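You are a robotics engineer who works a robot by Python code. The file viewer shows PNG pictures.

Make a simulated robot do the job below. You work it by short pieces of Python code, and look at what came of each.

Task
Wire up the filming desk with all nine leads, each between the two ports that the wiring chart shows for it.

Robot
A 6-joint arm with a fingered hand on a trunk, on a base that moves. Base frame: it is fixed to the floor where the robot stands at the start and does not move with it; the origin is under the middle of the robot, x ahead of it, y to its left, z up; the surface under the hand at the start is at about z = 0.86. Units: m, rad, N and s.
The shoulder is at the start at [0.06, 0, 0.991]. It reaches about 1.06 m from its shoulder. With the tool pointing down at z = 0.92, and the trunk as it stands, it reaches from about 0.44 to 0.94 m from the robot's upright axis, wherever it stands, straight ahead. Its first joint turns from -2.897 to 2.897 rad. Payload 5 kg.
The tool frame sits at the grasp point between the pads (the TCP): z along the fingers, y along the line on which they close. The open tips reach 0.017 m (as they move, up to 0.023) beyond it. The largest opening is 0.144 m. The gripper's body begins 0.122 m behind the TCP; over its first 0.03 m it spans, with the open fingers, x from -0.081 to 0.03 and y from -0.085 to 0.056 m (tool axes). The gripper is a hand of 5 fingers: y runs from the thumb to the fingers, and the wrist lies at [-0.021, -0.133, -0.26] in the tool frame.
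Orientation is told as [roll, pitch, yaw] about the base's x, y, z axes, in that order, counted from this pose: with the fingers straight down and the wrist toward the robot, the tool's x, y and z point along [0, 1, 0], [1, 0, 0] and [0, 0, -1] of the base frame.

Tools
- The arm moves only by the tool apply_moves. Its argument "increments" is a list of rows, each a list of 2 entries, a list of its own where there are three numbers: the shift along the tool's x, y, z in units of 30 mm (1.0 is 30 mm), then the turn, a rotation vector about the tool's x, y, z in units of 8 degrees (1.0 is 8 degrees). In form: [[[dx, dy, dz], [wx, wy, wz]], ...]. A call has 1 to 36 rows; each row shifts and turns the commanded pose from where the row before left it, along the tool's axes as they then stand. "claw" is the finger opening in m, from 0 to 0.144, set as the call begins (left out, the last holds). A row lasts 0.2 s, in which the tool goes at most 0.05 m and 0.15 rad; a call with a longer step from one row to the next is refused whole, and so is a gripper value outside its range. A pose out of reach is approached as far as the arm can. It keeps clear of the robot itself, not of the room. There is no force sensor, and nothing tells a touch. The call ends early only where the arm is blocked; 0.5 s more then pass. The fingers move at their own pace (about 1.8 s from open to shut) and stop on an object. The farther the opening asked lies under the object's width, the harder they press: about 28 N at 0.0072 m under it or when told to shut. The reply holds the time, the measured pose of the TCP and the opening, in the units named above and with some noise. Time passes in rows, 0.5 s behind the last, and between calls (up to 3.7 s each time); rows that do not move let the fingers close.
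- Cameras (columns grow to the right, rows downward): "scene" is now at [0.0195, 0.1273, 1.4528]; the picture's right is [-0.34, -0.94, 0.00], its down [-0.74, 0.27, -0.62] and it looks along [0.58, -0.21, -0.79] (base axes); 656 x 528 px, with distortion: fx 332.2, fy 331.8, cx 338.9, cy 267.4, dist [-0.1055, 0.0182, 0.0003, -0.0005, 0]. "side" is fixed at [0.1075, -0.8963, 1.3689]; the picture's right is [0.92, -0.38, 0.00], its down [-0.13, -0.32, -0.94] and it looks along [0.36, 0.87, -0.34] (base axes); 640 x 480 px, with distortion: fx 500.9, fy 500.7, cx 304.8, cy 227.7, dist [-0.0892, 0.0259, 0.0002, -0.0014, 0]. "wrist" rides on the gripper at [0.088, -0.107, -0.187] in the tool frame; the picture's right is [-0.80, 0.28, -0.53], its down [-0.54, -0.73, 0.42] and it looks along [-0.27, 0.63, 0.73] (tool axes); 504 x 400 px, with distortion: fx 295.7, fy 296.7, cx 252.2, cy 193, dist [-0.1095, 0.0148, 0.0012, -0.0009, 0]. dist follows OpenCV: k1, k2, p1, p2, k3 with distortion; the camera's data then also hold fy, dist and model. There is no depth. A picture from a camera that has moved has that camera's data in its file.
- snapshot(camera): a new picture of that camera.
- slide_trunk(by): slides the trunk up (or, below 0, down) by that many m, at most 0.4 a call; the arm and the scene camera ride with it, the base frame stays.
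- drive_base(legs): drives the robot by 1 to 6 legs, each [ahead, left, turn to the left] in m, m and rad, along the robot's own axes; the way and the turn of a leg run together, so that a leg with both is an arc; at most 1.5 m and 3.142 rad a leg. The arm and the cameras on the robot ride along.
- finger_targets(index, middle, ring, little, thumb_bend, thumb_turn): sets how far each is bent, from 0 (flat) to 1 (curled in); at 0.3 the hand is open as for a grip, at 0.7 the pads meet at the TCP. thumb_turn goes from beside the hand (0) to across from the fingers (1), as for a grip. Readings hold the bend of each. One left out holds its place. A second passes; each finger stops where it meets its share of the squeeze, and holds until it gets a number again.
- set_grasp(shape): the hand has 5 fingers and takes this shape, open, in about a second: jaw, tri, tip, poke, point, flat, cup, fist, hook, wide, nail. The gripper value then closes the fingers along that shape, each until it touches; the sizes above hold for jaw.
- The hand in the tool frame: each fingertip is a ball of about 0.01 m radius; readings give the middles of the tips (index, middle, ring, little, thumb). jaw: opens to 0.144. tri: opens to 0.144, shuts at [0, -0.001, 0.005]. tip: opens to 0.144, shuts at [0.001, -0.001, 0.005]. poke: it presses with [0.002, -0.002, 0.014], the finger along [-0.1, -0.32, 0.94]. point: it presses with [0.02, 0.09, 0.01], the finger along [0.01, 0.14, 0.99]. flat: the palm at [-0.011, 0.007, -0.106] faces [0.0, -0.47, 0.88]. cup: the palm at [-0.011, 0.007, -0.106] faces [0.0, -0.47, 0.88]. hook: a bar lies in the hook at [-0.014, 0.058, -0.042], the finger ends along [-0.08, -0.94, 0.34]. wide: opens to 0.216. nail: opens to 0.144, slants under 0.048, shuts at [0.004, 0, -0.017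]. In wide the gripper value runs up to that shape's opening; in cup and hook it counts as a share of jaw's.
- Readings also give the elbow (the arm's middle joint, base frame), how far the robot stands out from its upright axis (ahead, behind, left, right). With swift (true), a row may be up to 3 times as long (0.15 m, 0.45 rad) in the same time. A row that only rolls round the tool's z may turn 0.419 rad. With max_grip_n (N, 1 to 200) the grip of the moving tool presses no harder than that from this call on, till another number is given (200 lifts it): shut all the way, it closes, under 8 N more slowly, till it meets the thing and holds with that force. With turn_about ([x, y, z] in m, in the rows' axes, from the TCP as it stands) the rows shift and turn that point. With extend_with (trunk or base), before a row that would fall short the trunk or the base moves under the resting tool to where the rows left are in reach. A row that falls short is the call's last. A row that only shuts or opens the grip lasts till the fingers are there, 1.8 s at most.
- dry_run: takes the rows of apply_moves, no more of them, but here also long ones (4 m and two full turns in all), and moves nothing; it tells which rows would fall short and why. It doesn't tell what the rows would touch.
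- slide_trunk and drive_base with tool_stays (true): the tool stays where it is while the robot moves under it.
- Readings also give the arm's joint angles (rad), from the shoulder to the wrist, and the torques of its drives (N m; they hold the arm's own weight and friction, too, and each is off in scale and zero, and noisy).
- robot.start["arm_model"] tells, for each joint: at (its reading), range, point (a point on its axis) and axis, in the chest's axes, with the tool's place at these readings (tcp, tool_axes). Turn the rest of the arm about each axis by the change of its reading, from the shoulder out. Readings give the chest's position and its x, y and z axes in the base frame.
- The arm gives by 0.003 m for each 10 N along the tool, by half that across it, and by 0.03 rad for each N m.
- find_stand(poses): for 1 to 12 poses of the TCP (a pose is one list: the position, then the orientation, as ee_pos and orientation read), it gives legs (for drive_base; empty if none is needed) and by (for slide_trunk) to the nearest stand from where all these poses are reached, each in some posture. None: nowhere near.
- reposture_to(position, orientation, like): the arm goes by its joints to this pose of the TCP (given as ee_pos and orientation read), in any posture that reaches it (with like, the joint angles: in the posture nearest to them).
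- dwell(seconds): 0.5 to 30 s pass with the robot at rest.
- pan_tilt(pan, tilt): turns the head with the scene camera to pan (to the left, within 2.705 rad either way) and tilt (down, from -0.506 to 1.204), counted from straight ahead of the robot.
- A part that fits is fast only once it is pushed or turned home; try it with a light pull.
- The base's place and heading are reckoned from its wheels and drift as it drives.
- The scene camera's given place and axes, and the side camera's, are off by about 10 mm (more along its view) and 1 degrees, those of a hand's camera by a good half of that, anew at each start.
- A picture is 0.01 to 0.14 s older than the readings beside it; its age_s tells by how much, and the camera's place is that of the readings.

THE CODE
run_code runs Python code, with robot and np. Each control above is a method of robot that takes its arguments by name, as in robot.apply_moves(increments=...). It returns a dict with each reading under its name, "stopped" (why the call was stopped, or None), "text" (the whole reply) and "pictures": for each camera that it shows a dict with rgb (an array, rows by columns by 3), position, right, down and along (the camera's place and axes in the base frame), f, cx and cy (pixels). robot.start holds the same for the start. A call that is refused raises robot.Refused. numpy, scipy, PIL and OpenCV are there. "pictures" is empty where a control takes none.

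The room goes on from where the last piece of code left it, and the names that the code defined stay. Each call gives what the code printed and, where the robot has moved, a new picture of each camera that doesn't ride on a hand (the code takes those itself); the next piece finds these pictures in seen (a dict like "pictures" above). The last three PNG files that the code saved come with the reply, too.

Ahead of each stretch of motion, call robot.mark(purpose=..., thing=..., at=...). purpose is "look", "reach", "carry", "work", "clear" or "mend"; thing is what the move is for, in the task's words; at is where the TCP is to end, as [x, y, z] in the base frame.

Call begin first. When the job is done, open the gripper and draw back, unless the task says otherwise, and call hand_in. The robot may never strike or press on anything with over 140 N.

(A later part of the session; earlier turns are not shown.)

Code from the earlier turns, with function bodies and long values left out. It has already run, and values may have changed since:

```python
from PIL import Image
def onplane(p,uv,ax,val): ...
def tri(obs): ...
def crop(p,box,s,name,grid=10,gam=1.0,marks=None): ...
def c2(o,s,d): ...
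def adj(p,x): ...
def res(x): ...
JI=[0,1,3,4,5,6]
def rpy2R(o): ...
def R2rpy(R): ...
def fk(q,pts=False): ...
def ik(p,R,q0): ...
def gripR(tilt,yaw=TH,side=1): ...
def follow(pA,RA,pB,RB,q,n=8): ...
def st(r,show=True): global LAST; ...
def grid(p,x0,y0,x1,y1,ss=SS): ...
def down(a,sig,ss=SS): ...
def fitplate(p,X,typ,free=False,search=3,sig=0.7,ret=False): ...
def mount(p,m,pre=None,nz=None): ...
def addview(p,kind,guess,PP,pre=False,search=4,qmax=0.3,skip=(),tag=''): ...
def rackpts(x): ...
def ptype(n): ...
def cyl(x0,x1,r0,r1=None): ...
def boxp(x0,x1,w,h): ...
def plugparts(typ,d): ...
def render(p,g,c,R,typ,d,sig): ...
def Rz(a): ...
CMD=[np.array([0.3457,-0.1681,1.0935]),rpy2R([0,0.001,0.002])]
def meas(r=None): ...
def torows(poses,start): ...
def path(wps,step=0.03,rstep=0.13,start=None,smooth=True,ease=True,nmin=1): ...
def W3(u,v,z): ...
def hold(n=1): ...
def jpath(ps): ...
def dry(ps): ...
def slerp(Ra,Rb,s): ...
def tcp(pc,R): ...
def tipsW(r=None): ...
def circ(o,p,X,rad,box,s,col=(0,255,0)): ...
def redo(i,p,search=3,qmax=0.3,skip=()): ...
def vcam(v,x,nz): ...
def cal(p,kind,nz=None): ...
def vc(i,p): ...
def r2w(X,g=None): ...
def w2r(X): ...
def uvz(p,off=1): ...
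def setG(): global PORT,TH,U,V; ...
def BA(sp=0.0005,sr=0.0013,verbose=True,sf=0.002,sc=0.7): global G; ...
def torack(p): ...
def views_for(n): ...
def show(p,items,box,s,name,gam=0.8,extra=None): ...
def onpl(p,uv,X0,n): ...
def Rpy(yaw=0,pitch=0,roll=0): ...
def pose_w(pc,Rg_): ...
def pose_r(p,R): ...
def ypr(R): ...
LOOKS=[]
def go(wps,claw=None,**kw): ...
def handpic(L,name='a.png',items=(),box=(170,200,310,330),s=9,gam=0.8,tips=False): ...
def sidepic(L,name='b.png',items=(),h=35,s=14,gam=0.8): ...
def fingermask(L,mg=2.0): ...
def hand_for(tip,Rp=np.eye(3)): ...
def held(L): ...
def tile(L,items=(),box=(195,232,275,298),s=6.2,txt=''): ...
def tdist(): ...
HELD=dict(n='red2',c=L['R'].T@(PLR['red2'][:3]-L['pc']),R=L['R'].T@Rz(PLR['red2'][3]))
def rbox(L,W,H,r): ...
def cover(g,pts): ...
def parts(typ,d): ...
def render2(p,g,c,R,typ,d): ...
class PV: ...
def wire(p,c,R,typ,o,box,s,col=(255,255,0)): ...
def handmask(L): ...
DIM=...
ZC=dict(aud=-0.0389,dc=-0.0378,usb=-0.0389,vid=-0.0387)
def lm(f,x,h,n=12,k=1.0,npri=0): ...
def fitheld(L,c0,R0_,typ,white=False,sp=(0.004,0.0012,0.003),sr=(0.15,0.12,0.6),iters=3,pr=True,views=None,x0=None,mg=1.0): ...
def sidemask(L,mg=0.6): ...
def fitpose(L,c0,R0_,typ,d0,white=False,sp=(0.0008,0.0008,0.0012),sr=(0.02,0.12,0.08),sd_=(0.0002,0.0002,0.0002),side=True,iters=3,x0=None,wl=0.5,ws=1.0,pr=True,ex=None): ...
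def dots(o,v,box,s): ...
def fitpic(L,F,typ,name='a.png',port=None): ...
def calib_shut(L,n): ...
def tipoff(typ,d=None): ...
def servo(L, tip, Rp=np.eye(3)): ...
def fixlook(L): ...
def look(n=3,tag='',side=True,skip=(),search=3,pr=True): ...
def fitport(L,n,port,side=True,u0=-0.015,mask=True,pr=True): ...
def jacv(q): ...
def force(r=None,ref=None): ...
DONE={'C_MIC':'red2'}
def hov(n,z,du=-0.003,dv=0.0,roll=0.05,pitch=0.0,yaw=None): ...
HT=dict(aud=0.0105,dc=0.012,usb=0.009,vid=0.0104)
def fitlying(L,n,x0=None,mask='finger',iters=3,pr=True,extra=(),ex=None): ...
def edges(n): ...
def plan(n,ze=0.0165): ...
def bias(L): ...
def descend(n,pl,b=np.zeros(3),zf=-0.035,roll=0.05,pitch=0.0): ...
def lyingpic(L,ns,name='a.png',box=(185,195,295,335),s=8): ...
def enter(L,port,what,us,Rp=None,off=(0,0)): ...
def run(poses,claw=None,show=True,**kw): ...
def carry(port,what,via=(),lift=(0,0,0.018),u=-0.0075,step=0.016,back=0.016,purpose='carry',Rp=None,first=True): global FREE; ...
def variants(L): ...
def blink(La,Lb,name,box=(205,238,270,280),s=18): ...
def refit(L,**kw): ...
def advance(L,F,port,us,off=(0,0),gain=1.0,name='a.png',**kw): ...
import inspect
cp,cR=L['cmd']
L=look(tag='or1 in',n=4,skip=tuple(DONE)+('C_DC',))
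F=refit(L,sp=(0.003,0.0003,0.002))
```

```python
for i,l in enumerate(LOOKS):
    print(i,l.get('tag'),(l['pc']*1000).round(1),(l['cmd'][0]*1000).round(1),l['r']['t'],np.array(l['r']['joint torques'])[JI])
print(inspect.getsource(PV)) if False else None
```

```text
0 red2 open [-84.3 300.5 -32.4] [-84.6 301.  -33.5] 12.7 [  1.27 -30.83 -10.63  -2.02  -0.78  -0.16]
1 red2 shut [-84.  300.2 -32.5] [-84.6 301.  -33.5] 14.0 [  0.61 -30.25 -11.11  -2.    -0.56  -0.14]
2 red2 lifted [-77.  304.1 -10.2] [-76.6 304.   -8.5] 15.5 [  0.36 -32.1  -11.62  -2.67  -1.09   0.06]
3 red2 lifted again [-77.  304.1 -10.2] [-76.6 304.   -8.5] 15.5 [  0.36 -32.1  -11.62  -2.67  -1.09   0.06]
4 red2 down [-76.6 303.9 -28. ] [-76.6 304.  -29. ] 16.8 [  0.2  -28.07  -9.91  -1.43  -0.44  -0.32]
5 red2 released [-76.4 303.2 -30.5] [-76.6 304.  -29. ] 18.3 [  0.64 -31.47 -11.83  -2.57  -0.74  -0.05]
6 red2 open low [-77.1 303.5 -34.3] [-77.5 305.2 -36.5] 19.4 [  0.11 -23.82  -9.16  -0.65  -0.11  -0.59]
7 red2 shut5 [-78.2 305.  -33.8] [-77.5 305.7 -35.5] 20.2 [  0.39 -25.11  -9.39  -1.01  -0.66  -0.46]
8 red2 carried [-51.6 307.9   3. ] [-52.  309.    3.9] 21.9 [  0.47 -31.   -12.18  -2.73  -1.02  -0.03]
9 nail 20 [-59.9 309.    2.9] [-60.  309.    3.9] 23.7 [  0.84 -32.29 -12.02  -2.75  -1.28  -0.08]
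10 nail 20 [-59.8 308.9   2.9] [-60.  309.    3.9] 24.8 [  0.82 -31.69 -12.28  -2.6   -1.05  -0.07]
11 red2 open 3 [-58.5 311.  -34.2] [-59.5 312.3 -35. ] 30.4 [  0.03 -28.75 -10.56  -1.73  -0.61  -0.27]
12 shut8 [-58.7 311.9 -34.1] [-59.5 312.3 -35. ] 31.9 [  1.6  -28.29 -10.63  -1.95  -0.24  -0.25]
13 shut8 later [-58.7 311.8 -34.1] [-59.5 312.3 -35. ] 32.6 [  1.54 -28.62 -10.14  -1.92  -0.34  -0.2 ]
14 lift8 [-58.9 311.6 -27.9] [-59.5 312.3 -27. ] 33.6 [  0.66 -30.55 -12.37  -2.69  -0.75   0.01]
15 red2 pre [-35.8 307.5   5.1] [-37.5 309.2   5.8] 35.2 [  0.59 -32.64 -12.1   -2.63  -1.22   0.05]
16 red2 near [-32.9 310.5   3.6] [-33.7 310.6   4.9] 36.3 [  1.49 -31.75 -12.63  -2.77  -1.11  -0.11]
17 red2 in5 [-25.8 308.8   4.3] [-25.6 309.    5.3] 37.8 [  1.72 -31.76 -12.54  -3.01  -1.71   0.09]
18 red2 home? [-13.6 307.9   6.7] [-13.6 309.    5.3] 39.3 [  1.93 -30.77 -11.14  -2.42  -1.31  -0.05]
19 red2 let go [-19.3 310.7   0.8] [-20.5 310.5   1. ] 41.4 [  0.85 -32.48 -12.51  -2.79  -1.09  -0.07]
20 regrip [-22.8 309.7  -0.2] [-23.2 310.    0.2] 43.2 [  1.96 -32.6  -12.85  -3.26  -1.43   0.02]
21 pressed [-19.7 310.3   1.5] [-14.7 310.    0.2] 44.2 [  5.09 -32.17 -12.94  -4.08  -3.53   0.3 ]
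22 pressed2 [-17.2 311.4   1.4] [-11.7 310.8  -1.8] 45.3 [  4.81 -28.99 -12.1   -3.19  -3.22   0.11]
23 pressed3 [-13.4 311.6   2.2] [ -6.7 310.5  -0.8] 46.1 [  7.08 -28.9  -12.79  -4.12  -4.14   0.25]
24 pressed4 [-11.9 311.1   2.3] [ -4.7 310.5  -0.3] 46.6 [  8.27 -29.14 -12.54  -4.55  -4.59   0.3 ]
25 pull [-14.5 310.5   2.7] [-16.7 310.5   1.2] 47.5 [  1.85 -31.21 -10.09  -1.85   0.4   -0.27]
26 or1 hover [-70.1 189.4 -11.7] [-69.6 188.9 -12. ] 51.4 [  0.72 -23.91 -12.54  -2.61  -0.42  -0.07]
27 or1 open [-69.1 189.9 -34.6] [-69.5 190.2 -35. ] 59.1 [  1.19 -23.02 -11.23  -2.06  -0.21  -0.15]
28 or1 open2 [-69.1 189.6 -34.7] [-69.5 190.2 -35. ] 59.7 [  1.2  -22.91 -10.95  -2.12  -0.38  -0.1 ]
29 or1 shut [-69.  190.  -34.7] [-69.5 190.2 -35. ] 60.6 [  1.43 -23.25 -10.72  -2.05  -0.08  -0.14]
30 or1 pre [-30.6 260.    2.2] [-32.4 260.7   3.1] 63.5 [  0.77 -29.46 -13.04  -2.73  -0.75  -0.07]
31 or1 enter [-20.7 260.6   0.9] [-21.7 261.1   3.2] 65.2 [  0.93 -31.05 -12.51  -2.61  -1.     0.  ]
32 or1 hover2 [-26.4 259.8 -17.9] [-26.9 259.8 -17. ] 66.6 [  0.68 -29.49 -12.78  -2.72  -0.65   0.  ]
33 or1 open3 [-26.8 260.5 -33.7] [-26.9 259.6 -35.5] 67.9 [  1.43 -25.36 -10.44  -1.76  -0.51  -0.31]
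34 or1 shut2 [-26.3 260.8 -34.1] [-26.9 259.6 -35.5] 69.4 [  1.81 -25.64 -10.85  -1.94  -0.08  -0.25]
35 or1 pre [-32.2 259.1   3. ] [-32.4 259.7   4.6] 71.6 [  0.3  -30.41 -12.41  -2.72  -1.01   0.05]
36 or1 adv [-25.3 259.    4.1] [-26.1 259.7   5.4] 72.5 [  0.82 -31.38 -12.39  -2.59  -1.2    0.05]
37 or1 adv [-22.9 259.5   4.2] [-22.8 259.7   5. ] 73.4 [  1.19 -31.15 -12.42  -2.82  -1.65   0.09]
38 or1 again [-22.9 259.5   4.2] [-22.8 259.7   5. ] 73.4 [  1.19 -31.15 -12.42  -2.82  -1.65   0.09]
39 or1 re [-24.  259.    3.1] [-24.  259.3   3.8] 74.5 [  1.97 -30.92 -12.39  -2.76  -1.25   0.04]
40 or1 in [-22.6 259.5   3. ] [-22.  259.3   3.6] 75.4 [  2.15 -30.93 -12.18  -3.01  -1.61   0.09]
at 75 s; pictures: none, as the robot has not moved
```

```python
for i,u0 in zip((16,17,18,19,20,21,22,23,24,25),(-0.029,-0.022,-0.02,-0.02,-0.02,-0.019,-0.017,-0.015,-0.0145,-0.0145)):
    l=LOOKS[i];print(i,l['tag'],force(l['r'],LOOKS[16]['r']),end=' ')
    try: fitport(l,'red2','C_MIC',u0=u0)
    except Exception as e: print(e)
ims=[crop(LOOKS[i]['cam'],(185,235,265,290),6,None,gam=0.7) for i in (16,17,18,19,20,21,22,23,24,30,31,35,36,37,39,40)]
Image.fromarray(np.vstack([np.hstack(ims[i:i+4]) for i in range(0,16,4)])).save('a.png')
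```

```text
16 red2 near [0. 0. 0.] in port C_MIC gap mm 16.58 ypr [-0.026 -0.012 -0.042] off [ 1.1 -0.5] cost 25.0
17 red2 in5 [ 2.7  0.8 -0.2] in port C_MIC gap mm 10.13 ypr [ 0.009 -0.011  0.032] off [0.  0.1] cost 16.0
18 red2 home? [ 2.   0.2 -2.5] in port C_MIC gap mm 5.63 ypr [ 0.005 -0.026  0.196] off [-0.  -0.1] cost 4.1
19 red2 let go [-0.8  0.4  0.7] in port C_MIC gap mm 5.4 ypr [-0.01  -0.021 -0.416] off [ 0.6 -0.3] cost 49.2
20 regrip [ 1.3 -0.2  1. ] in port C_MIC gap mm 5.42 ypr [ 0.03   0.028 -0.304] off [-0.  0.] cost 33.7
21 pressed [12.6  1.2 -1.4] in port C_MIC gap mm 5.21 ypr [ 0.031  0.034 -0.312] off [-0.2  0.1] cost 43.6
22 pressed2 [12.5  1.8 -4.8] in port C_MIC gap mm 3.72 ypr [-0.026  0.012 -0.299] off [ 0.3 -0.2] cost 74.8
23 pressed3 [17.8  1.  -4.5] in port C_MIC gap mm 0.46 ypr [-0.028  0.024 -0.308] off [ 0.4 -0.3] cost 75.1
24 pressed4 [20.5  0.5 -4.7] in port C_MIC gap mm 0.55 ypr [-0.01   0.015 -0.306] off [ 0.3 -0.3] cost 74.4
25 pull [-5.2 -3.4 -2.2] in port C_MIC gap mm 0.75 ypr [ 0.005  0.    -0.281] off [ 0.3 -0.2] cost 66.7
at 75 s; pictures: a.png
```

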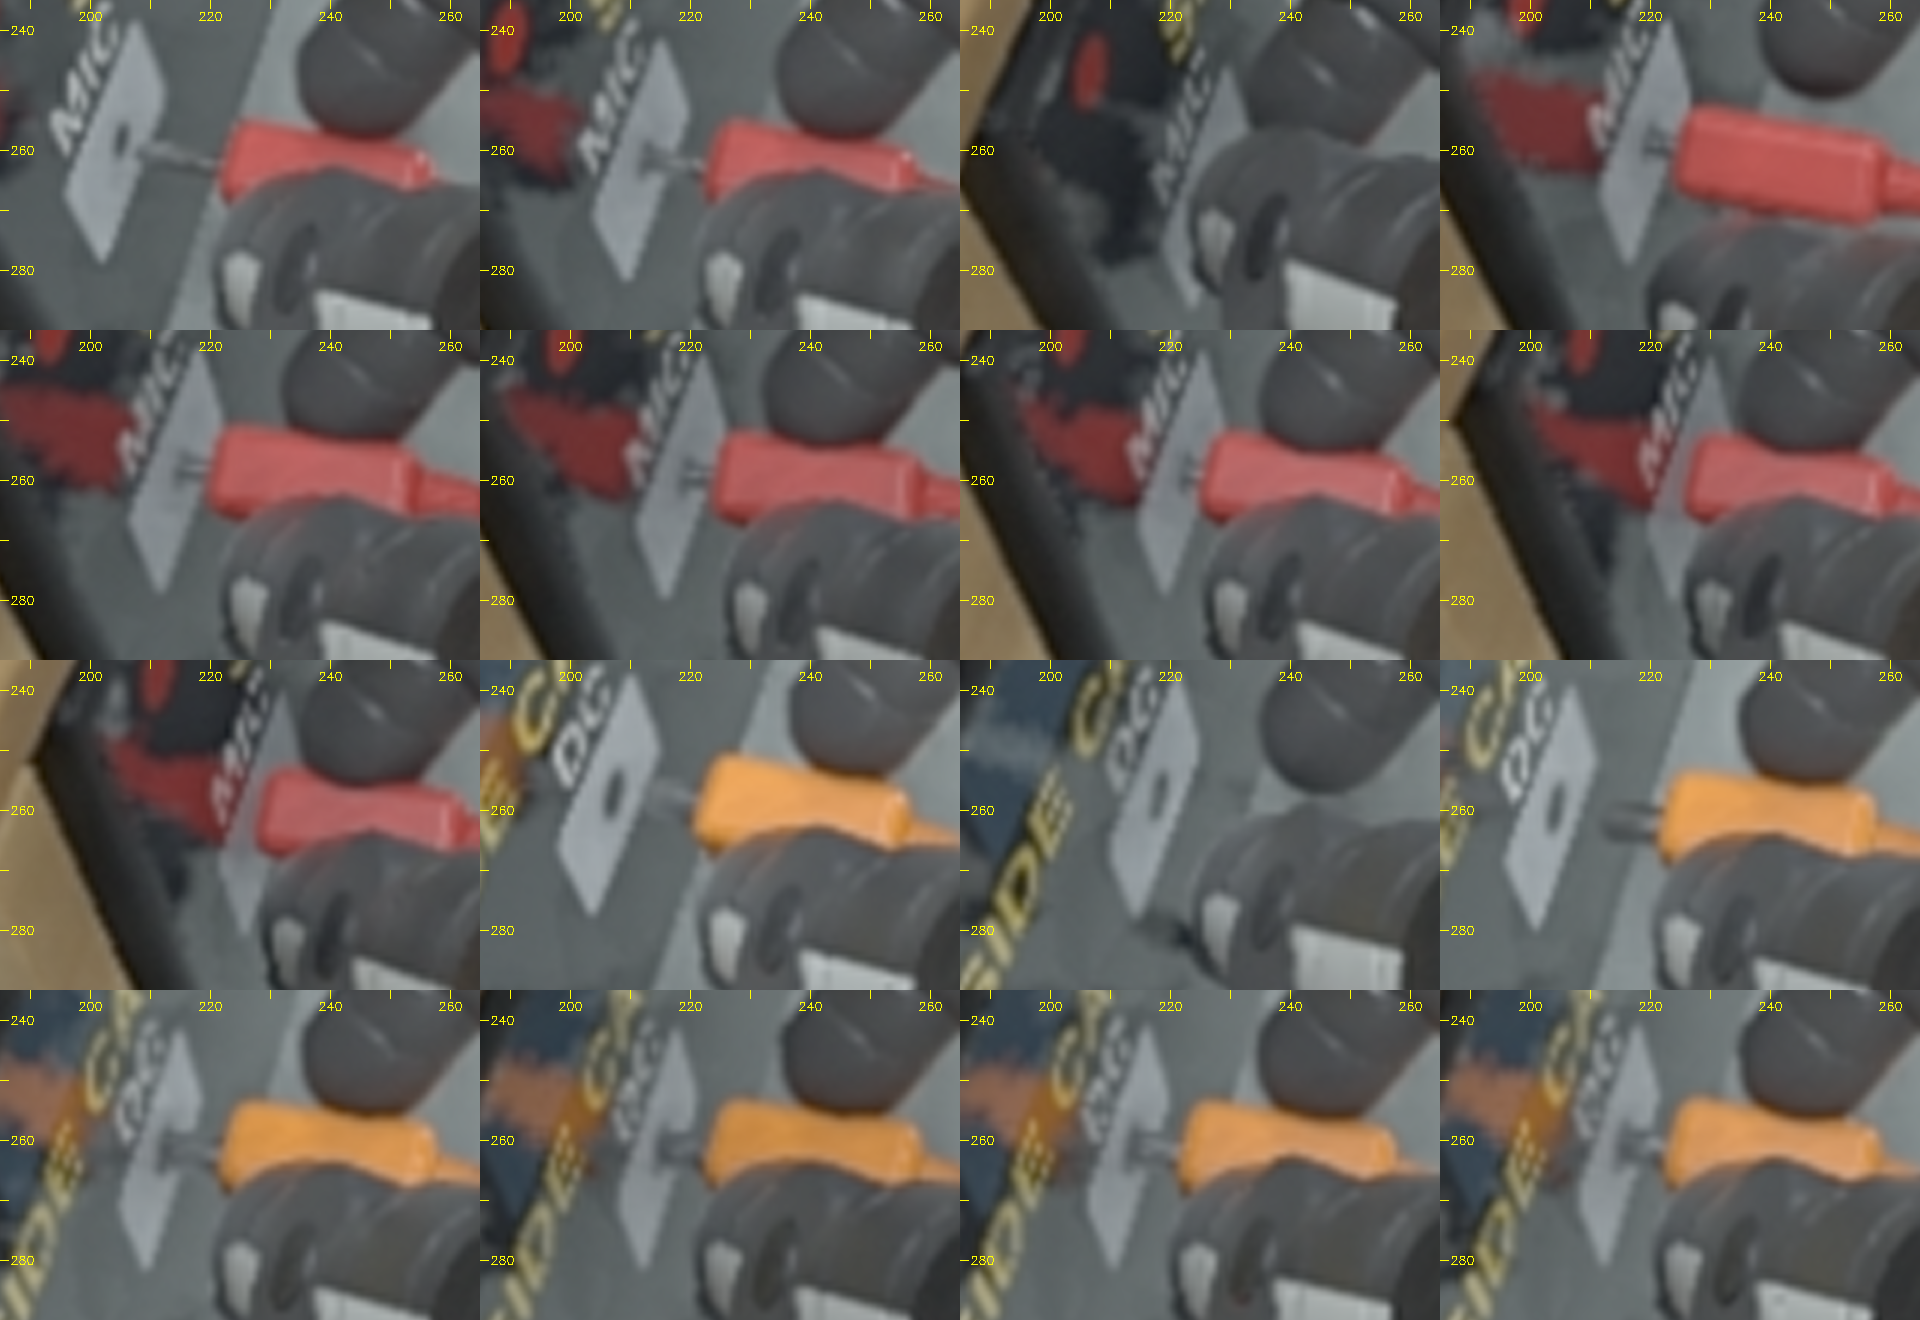

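```python
cp,cR=L['cmd']
robot.mark(purpose='work',thing='press orange plug into camera DC port',at=pose_w(cp+[0.008,0,0.0006],cR)[0].tolist())
run([pose_w(cp+np.array(d)/1000,cR) for d in [(0,-0.1,0.5)]],claw=0.0,max_grip_n=16)
L=look(tag='or1 16N',n=4,skip=tuple(DONE)+('C_DC',));print(force());F=refit(L,sp=(0.003,0.0003,0.002));fitpic(L,F,'dc',port='C_DC')
print(HELD['c']*1000)
```

```text
t 76.0 stop None uvz [-0.0249  0.2587  0.0086] err mm [0.3 0.1 0.7] rot [ 0.002 -0.003  0.004] w 0.0087 
   tips [0.0018, 0.0134, 0.0052] [0.0014, -0.0151, 0.004] tau [2.25, -30.35, -0.52, -12.54, -3.01, -1.43, 0.1] chestz 0.8605
look or1 16N 7 ports; pinch [-22.3 259.4   2.8] ypr [-0.035  0.036  0.052] | vs cmd [-0.3  0.2 -1.2] [ 0.002 -0.002 -0.   ] tipdist 28.5
[ 3.1 -1.1 -1. ]
fit c [-20.9 260.5   0.1] ypr [ 0.002 -0.051  0.002] TIP [  1.3 260.5   1.3] d [-1.4  0.1  0.9] [ 0.    -0.049  0.002] [-0.1 -0.  -0. ] cost 42.2 sd [0.2  0.25 0.46 0.01 0.02 0.05]
[ 1.4312  0.9302 -2.698 ]
at 76 s; pictures: scene, side, a.png
```

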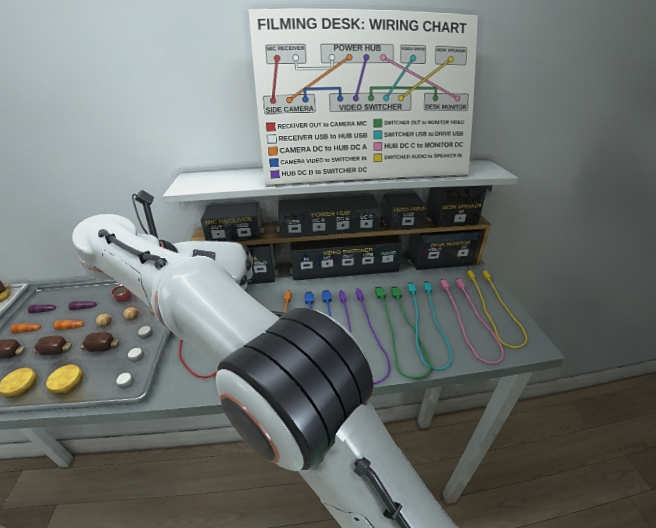

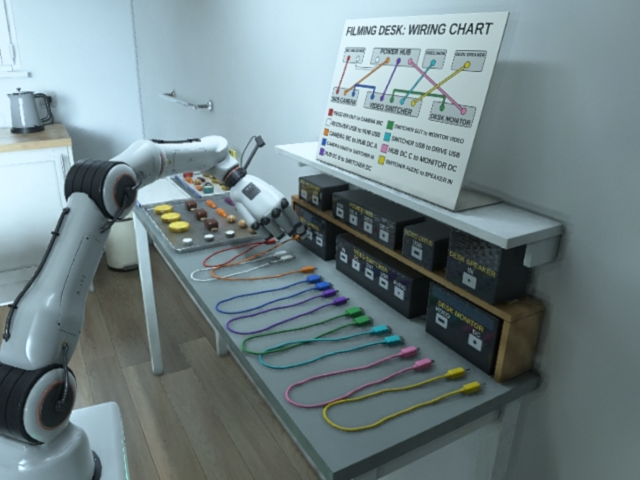

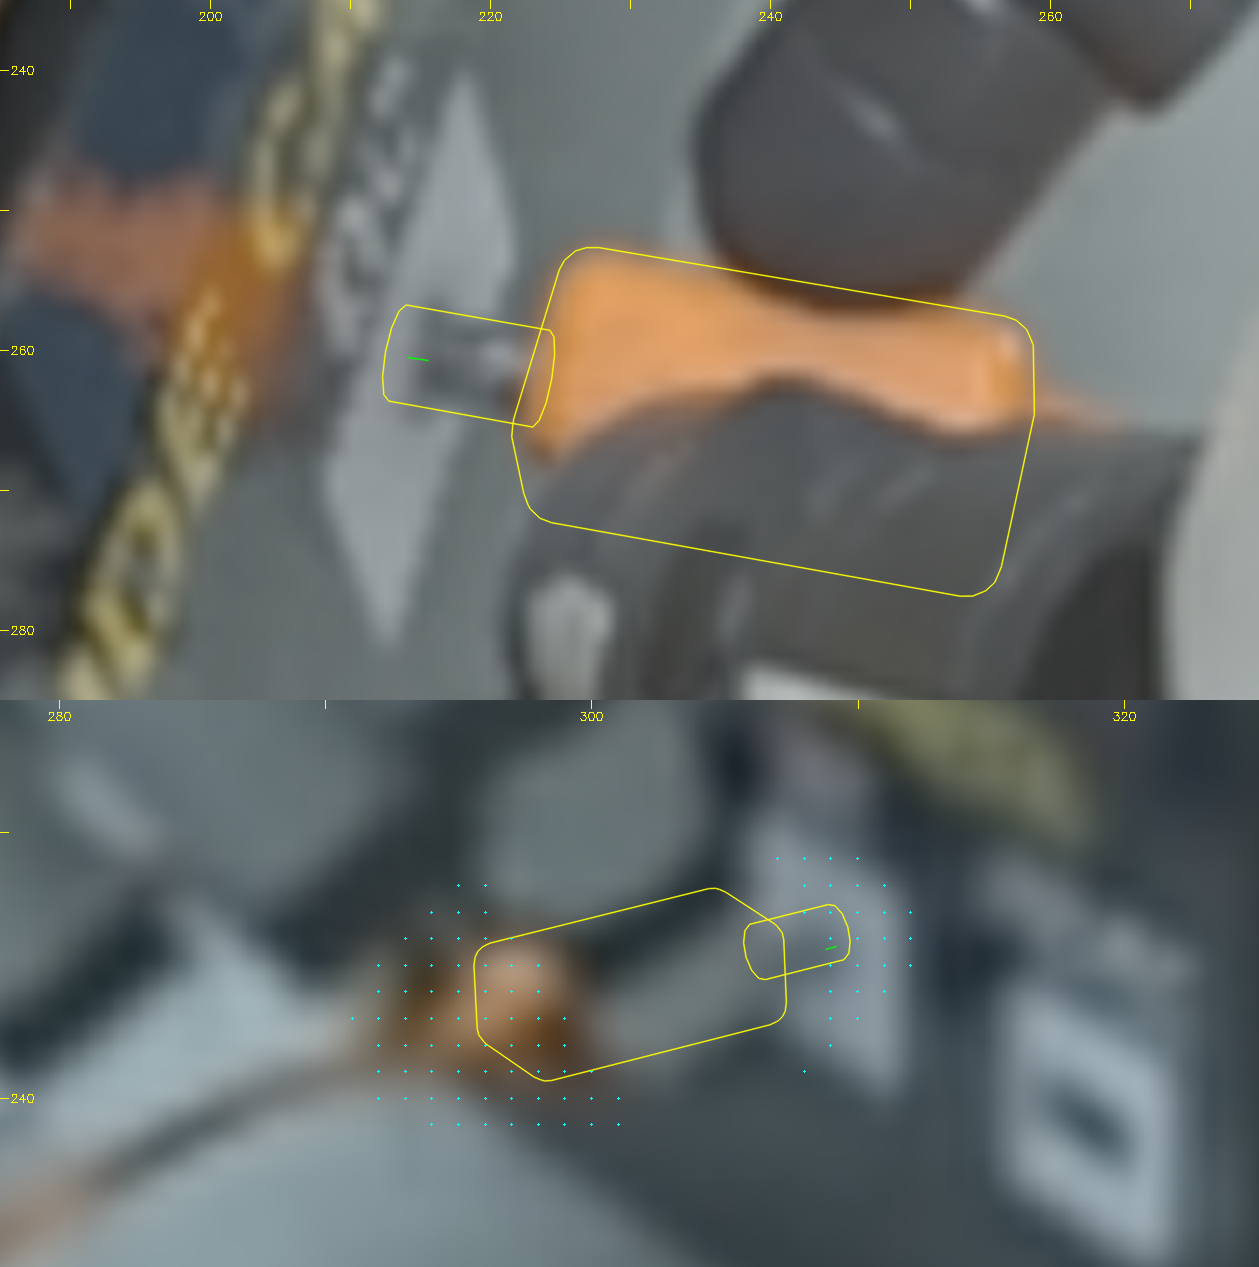

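```python
cp,cR=L['cmd']
run([pose_w(cp+np.array(d)/1000,cR) for d in [(0.5,-0.2,1.0),(1.5,-0.3,1.2),(2.5,-0.3,1.2)]],claw=0.0,max_grip_n=20)
L=look(tag='or1 push',n=4,skip=tuple(DONE)+('C_DC',));print(force());F=refit(L,sp=(0.003,0.0003,0.002));fitpic(L,F,'dc',port='C_DC')
print(HELD['c']*1000);P_=fitport(L,'or1','C_DC',u0=F['c'][0])
```

```text
t 76.7 stop None uvz [-0.0257  0.2593  0.0079] err mm [-3.   1.  -1.2] rot [-0.     0.002  0.003] w 0.0075 
   tips [0.001, 0.0137, 0.0046] [0.0014, -0.0151, 0.004] tau [3.05, -30.48, -0.26, -13.02, -3.44, -1.78, 0.15] chestz 0.8605
look or1 push 5 ports; pinch [-21.5 259.7   4.4] ypr [-0.034  0.038  0.052] | vs cmd [-2.   0.7 -0.9] [ 0.003 -0.    -0.   ] tipdist 28.8
[ 5.  -1.5 -0.6]
fit c [-20.5 260.6   1.1] ypr [ 0.006 -0.013  0.005] TIP [  1.7 260.7   1.4] d [-1.7 -0.   0.4] [ 0.003 -0.013  0.005] [-0.1 -0.   0. ] cost 42.1 sd [0.22 0.25 0.48 0.01 0.03 0.05]
[ 1.0938  0.7831 -3.2876]
in port C_DC gap mm 6.62 ypr [0.002 0.013 0.023] off [0.1 0.1] cost 35.7
at 77 s; pictures: scene, side, a.png
```

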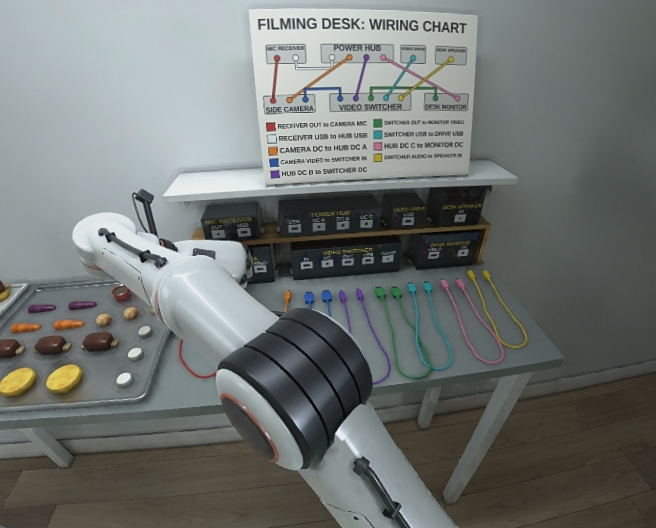

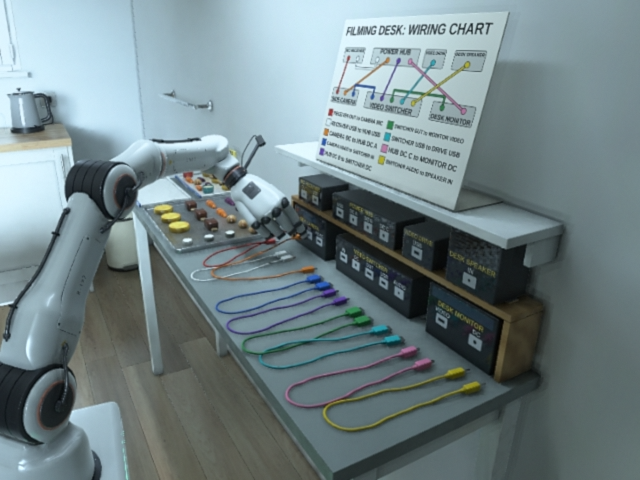

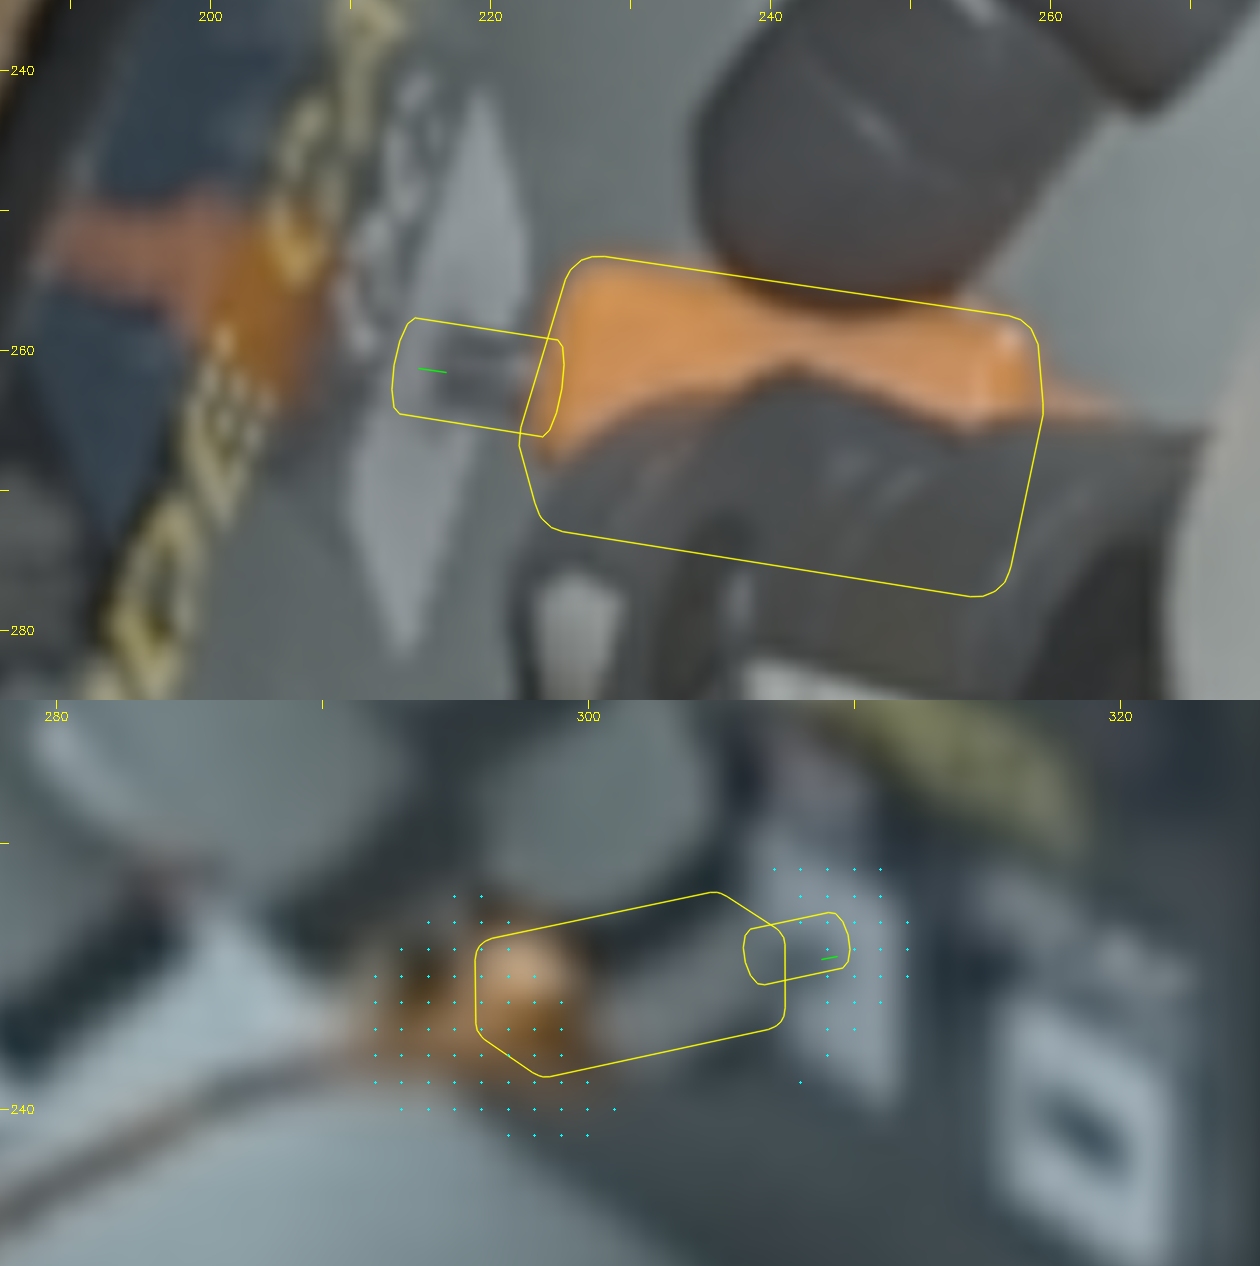

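```python
def push(d,n=2,tag='push',pic=True,**kw):
    global L,F,P_
    cp,cR=pose_r(*CMD);d=np.array(d,float)/1000
    run([pose_w(cp+d*(i+1)/n,cR) for i in range(n)],show=False,**kw)
    L=look(tag=CUR[0]+' '+tag,n=4,skip=tuple(DONE)+(CUR[1],));print('force',force(),'cmd',(L['cmd'][0]*1000).round(1))
    P_=fitport(L,CUR[0],CUR[1],u0=P_['c'][0]+max(0,d[0])*0.4)
    print('plug in hand mm',((P_['c']-L['pc'])*1000).round(1))
    if pic: fitpic(L,P_,ptype(CUR[0]),port=CUR[1])
CUR=('or1','C_DC')
push((2.5,0.2,-0.9))
```

```text
look or1 push 4 ports; pinch [-19.8 259.6   3.6] ypr [-0.036  0.04   0.052] | vs cmd [-2.8  0.5 -0.8] [ 0.001  0.001 -0.   ] tipdist 28.8
force [ 8.4 -1.2 -2. ] cmd [-17.  259.1   4.4]
in port C_DC gap mm 5.19 ypr [ 0.004 -0.004 -0.009] off [0.  0.1] cost 39.9
plug in hand mm [ 0.9  0.3 -3.6]
at 77 s; pictures: scene, side, a.png
```

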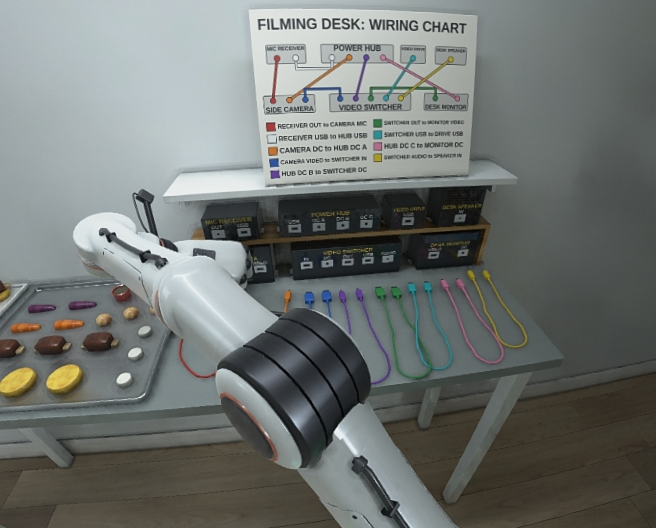

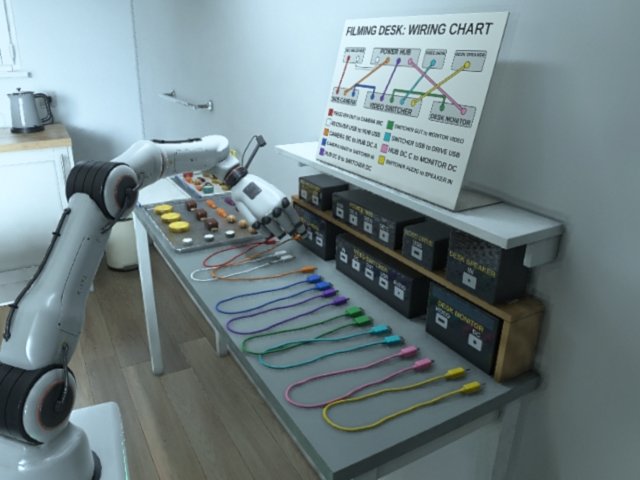

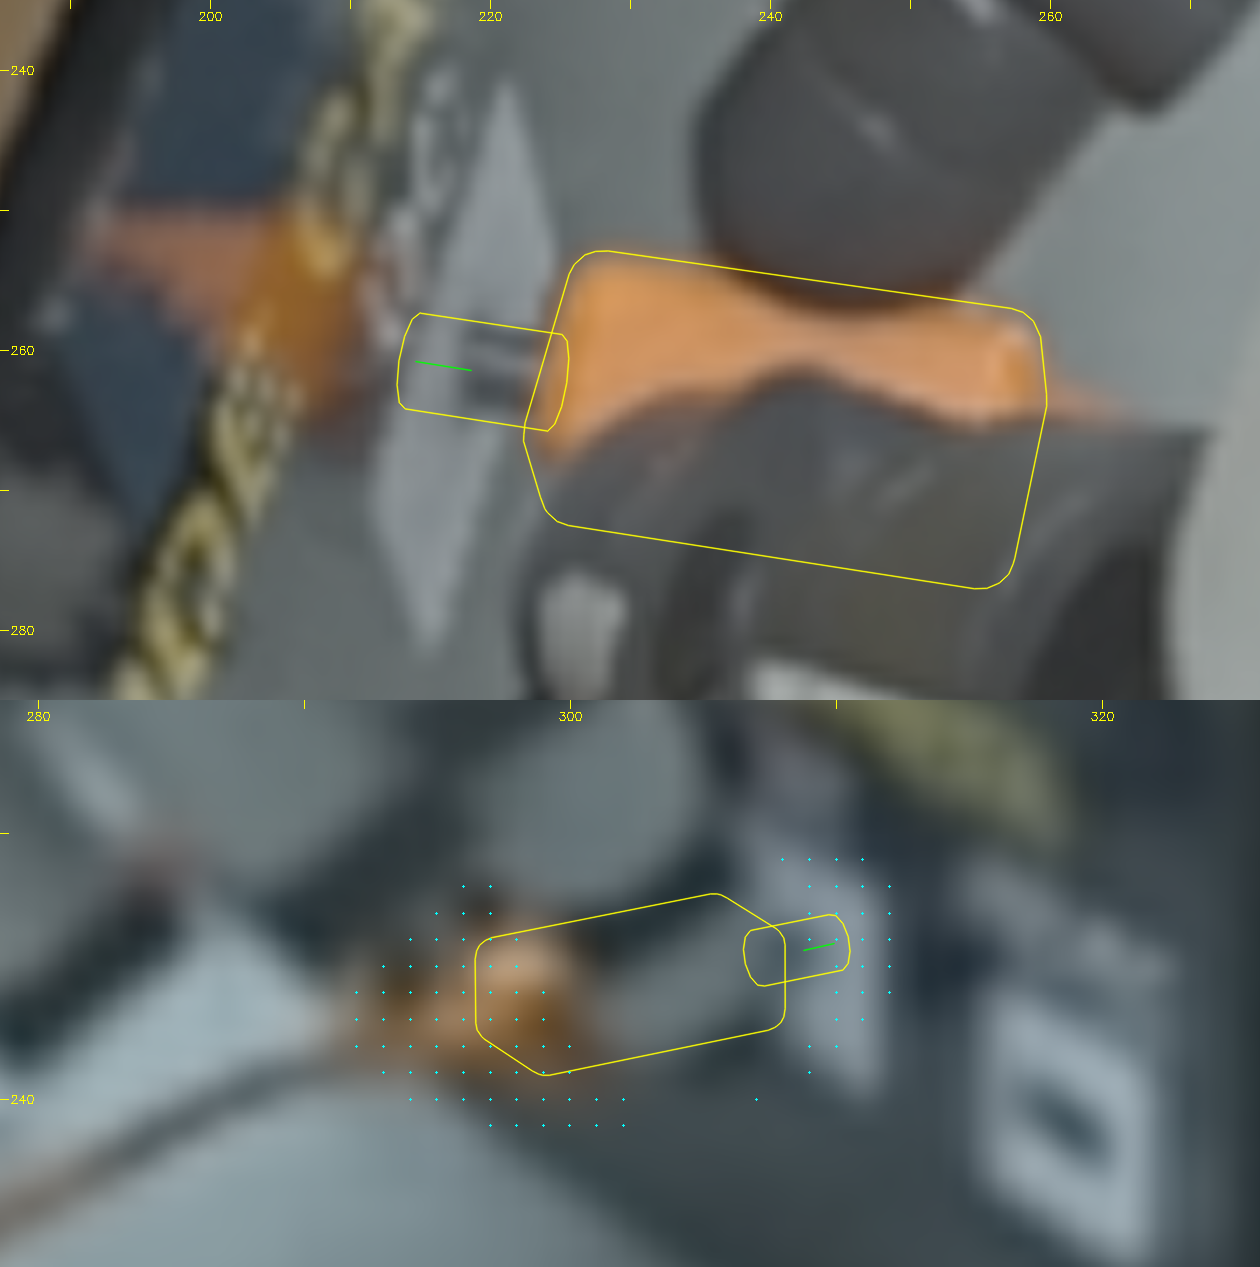

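```python
push((4,0.1,-0.6),n=3)
```

```text
look or1 push 2 ports; pinch [-16.3 259.7   3.2] ypr [-0.035  0.036  0.051] | vs cmd [-3.3  0.4 -0.5] [ 0.003 -0.003 -0.001] tipdist 28.8
force [ 9.7 -1.3 -3.2] cmd [-13.  259.2   3.8]
in port C_DC gap mm 1.79 ypr [-0.003 -0.028 -0.019] off [ 0.3 -0.2] cost 81.0
plug in hand mm [ 0.8  0.6 -3.8]
at 78 s; pictures: scene, side, a.png
```

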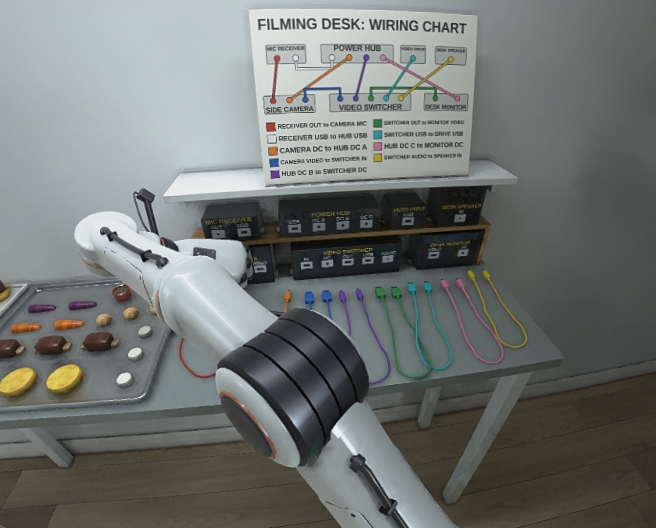

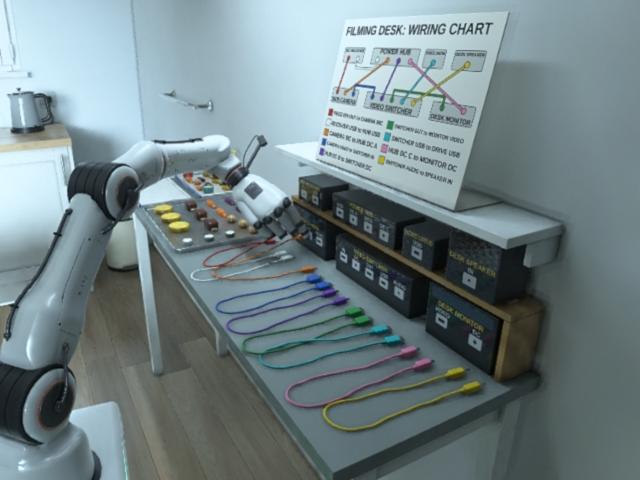

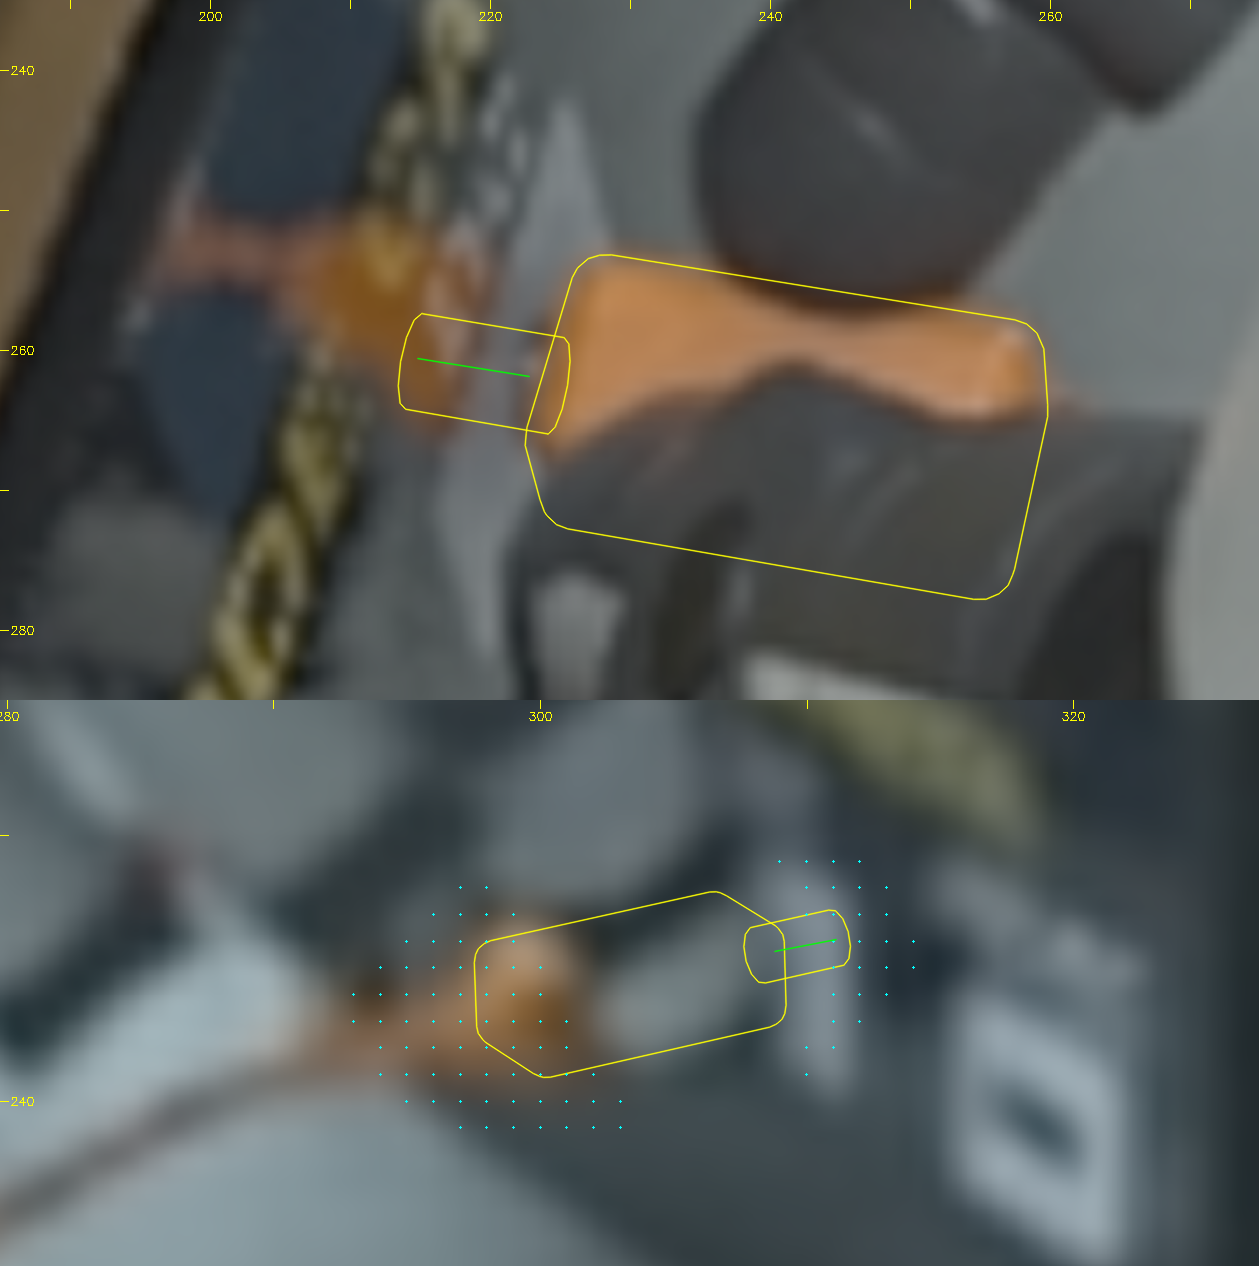

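```python
push((3.5,0,0.1),n=2)
```

```text
look or1 push 1 ports; pinch [-14.6 259.2   4. ] ypr [-0.035  0.037  0.053] | vs cmd [-5.1 -0.   0.1] [ 0.002 -0.001  0.001] tipdist 28.8
force [11.8 -1.1 -3.5] cmd [ -9.5 259.2   3.9]
in port C_DC gap mm 0.41 ypr [-0.01   0.017 -0.023] off [0.  0.1] cost 74.8
plug in hand mm [ 0.5  1.  -3.7]
at 79 s; pictures: scene, side, a.png
```

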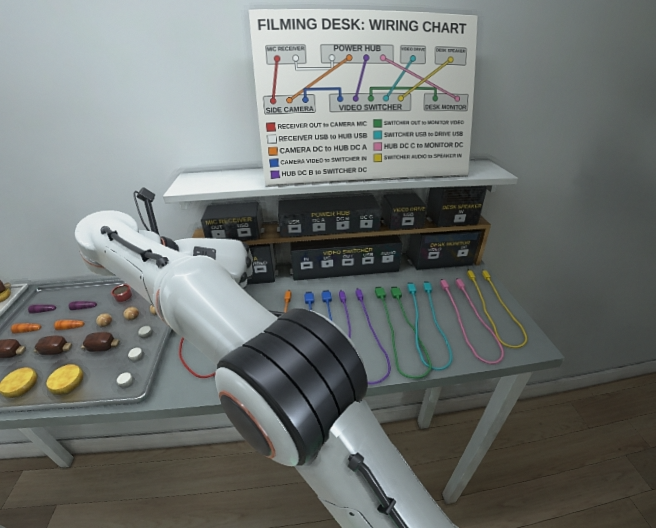

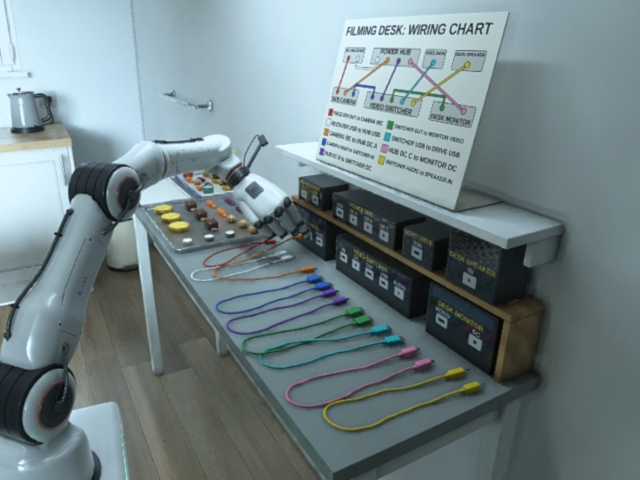

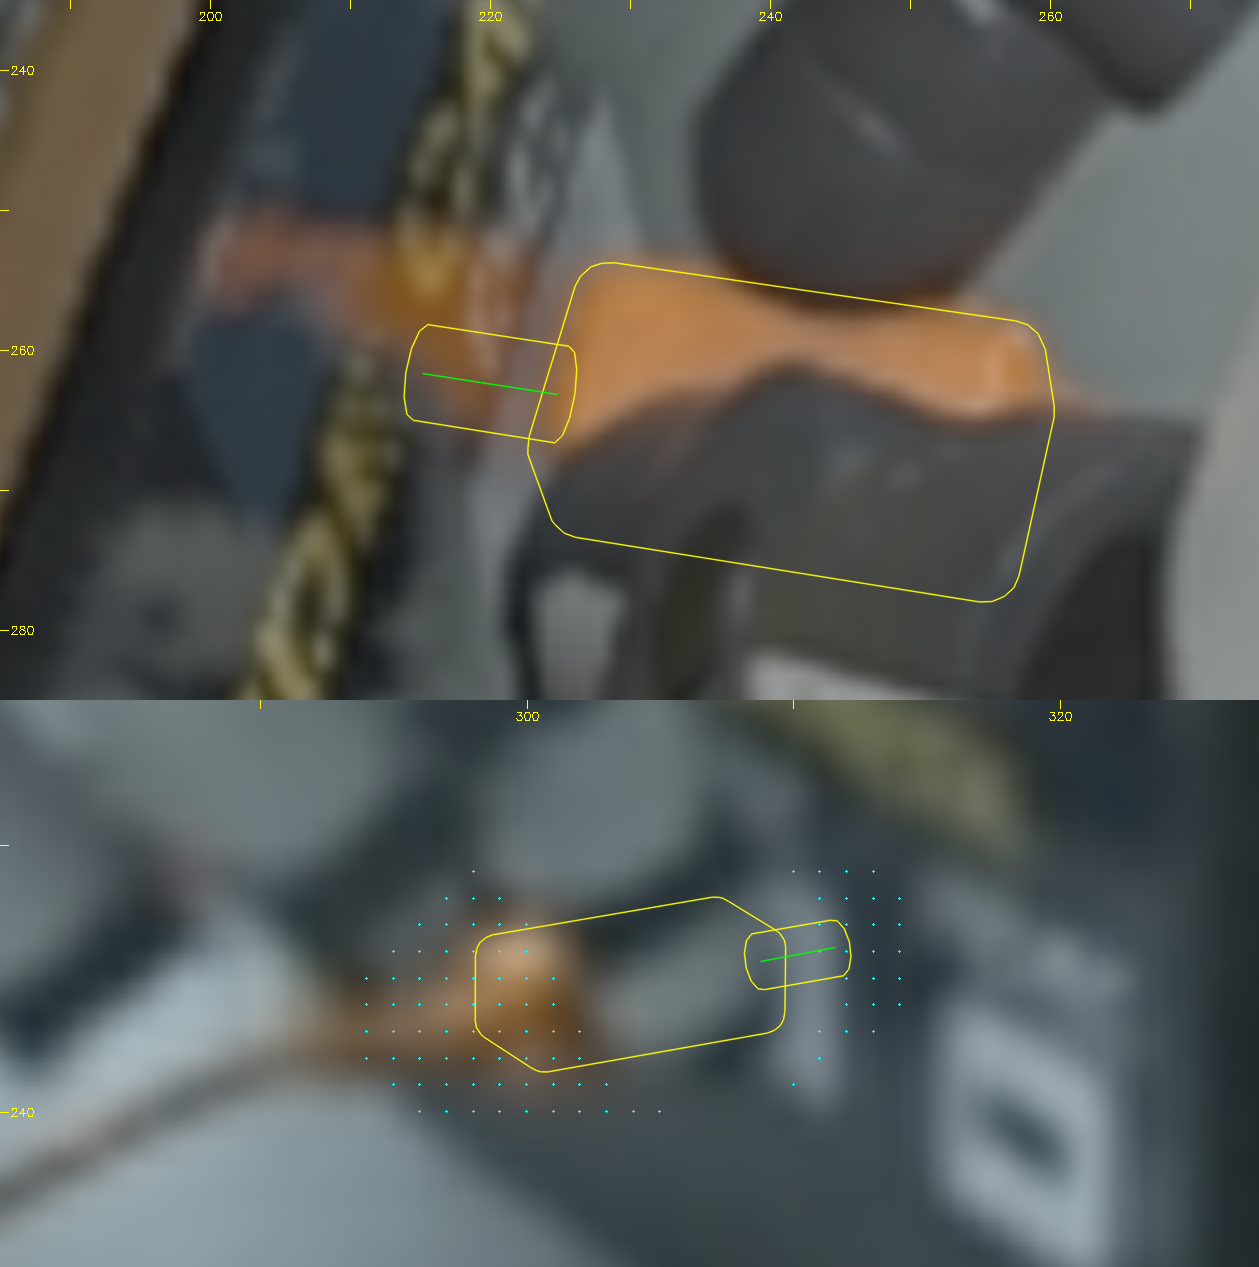

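```python
push((1.8,0,-0.2),n=1,pic=False)
if P_['gap']<0.0008:
    robot.mark(purpose='work',thing='light pull on orange plug in camera DC port',at=pose_w(pose_r(*CMD)[0]-[0.0105,0,0],pose_r(*CMD)[1])[0].tolist())
    push((-10.5,0.2,0.6),n=3,tag='pull')
```

```text
look or1 push 2 ports; pinch [-13.6 259.1   3.8] ypr [-0.038  0.041  0.052] | vs cmd [-5.9 -0.1  0.2] [-0.001  0.002  0.   ] tipdist 28.8
force [16.7  0.9 -3.3] cmd [ -7.7 259.2   3.7]
in port C_DC gap mm -0.07 ypr [-0.002  0.023  0.1  ] off [-0.   0.1] cost 75.1
plug in hand mm [ 0.   0.9 -3.4]
look or1 pull 4 ports; pinch [-16.6 259.8   3.7] ypr [-0.031  0.035  0.05 ] | vs cmd [ 1.7  0.4 -0.6] [ 0.006 -0.003 -0.001] tipdist 27.1
force [-3.  -2.6 -1.5] cmd [-18.2 259.4   4.3]
in port C_DC gap mm 0.34 ypr [-0.004 -0.01   0.021] off [ 0.3 -0.2] cost 86.5
plug in hand mm [ 2.5  0.5 -4. ]
at 80 s; pictures: scene, side, a.png
```

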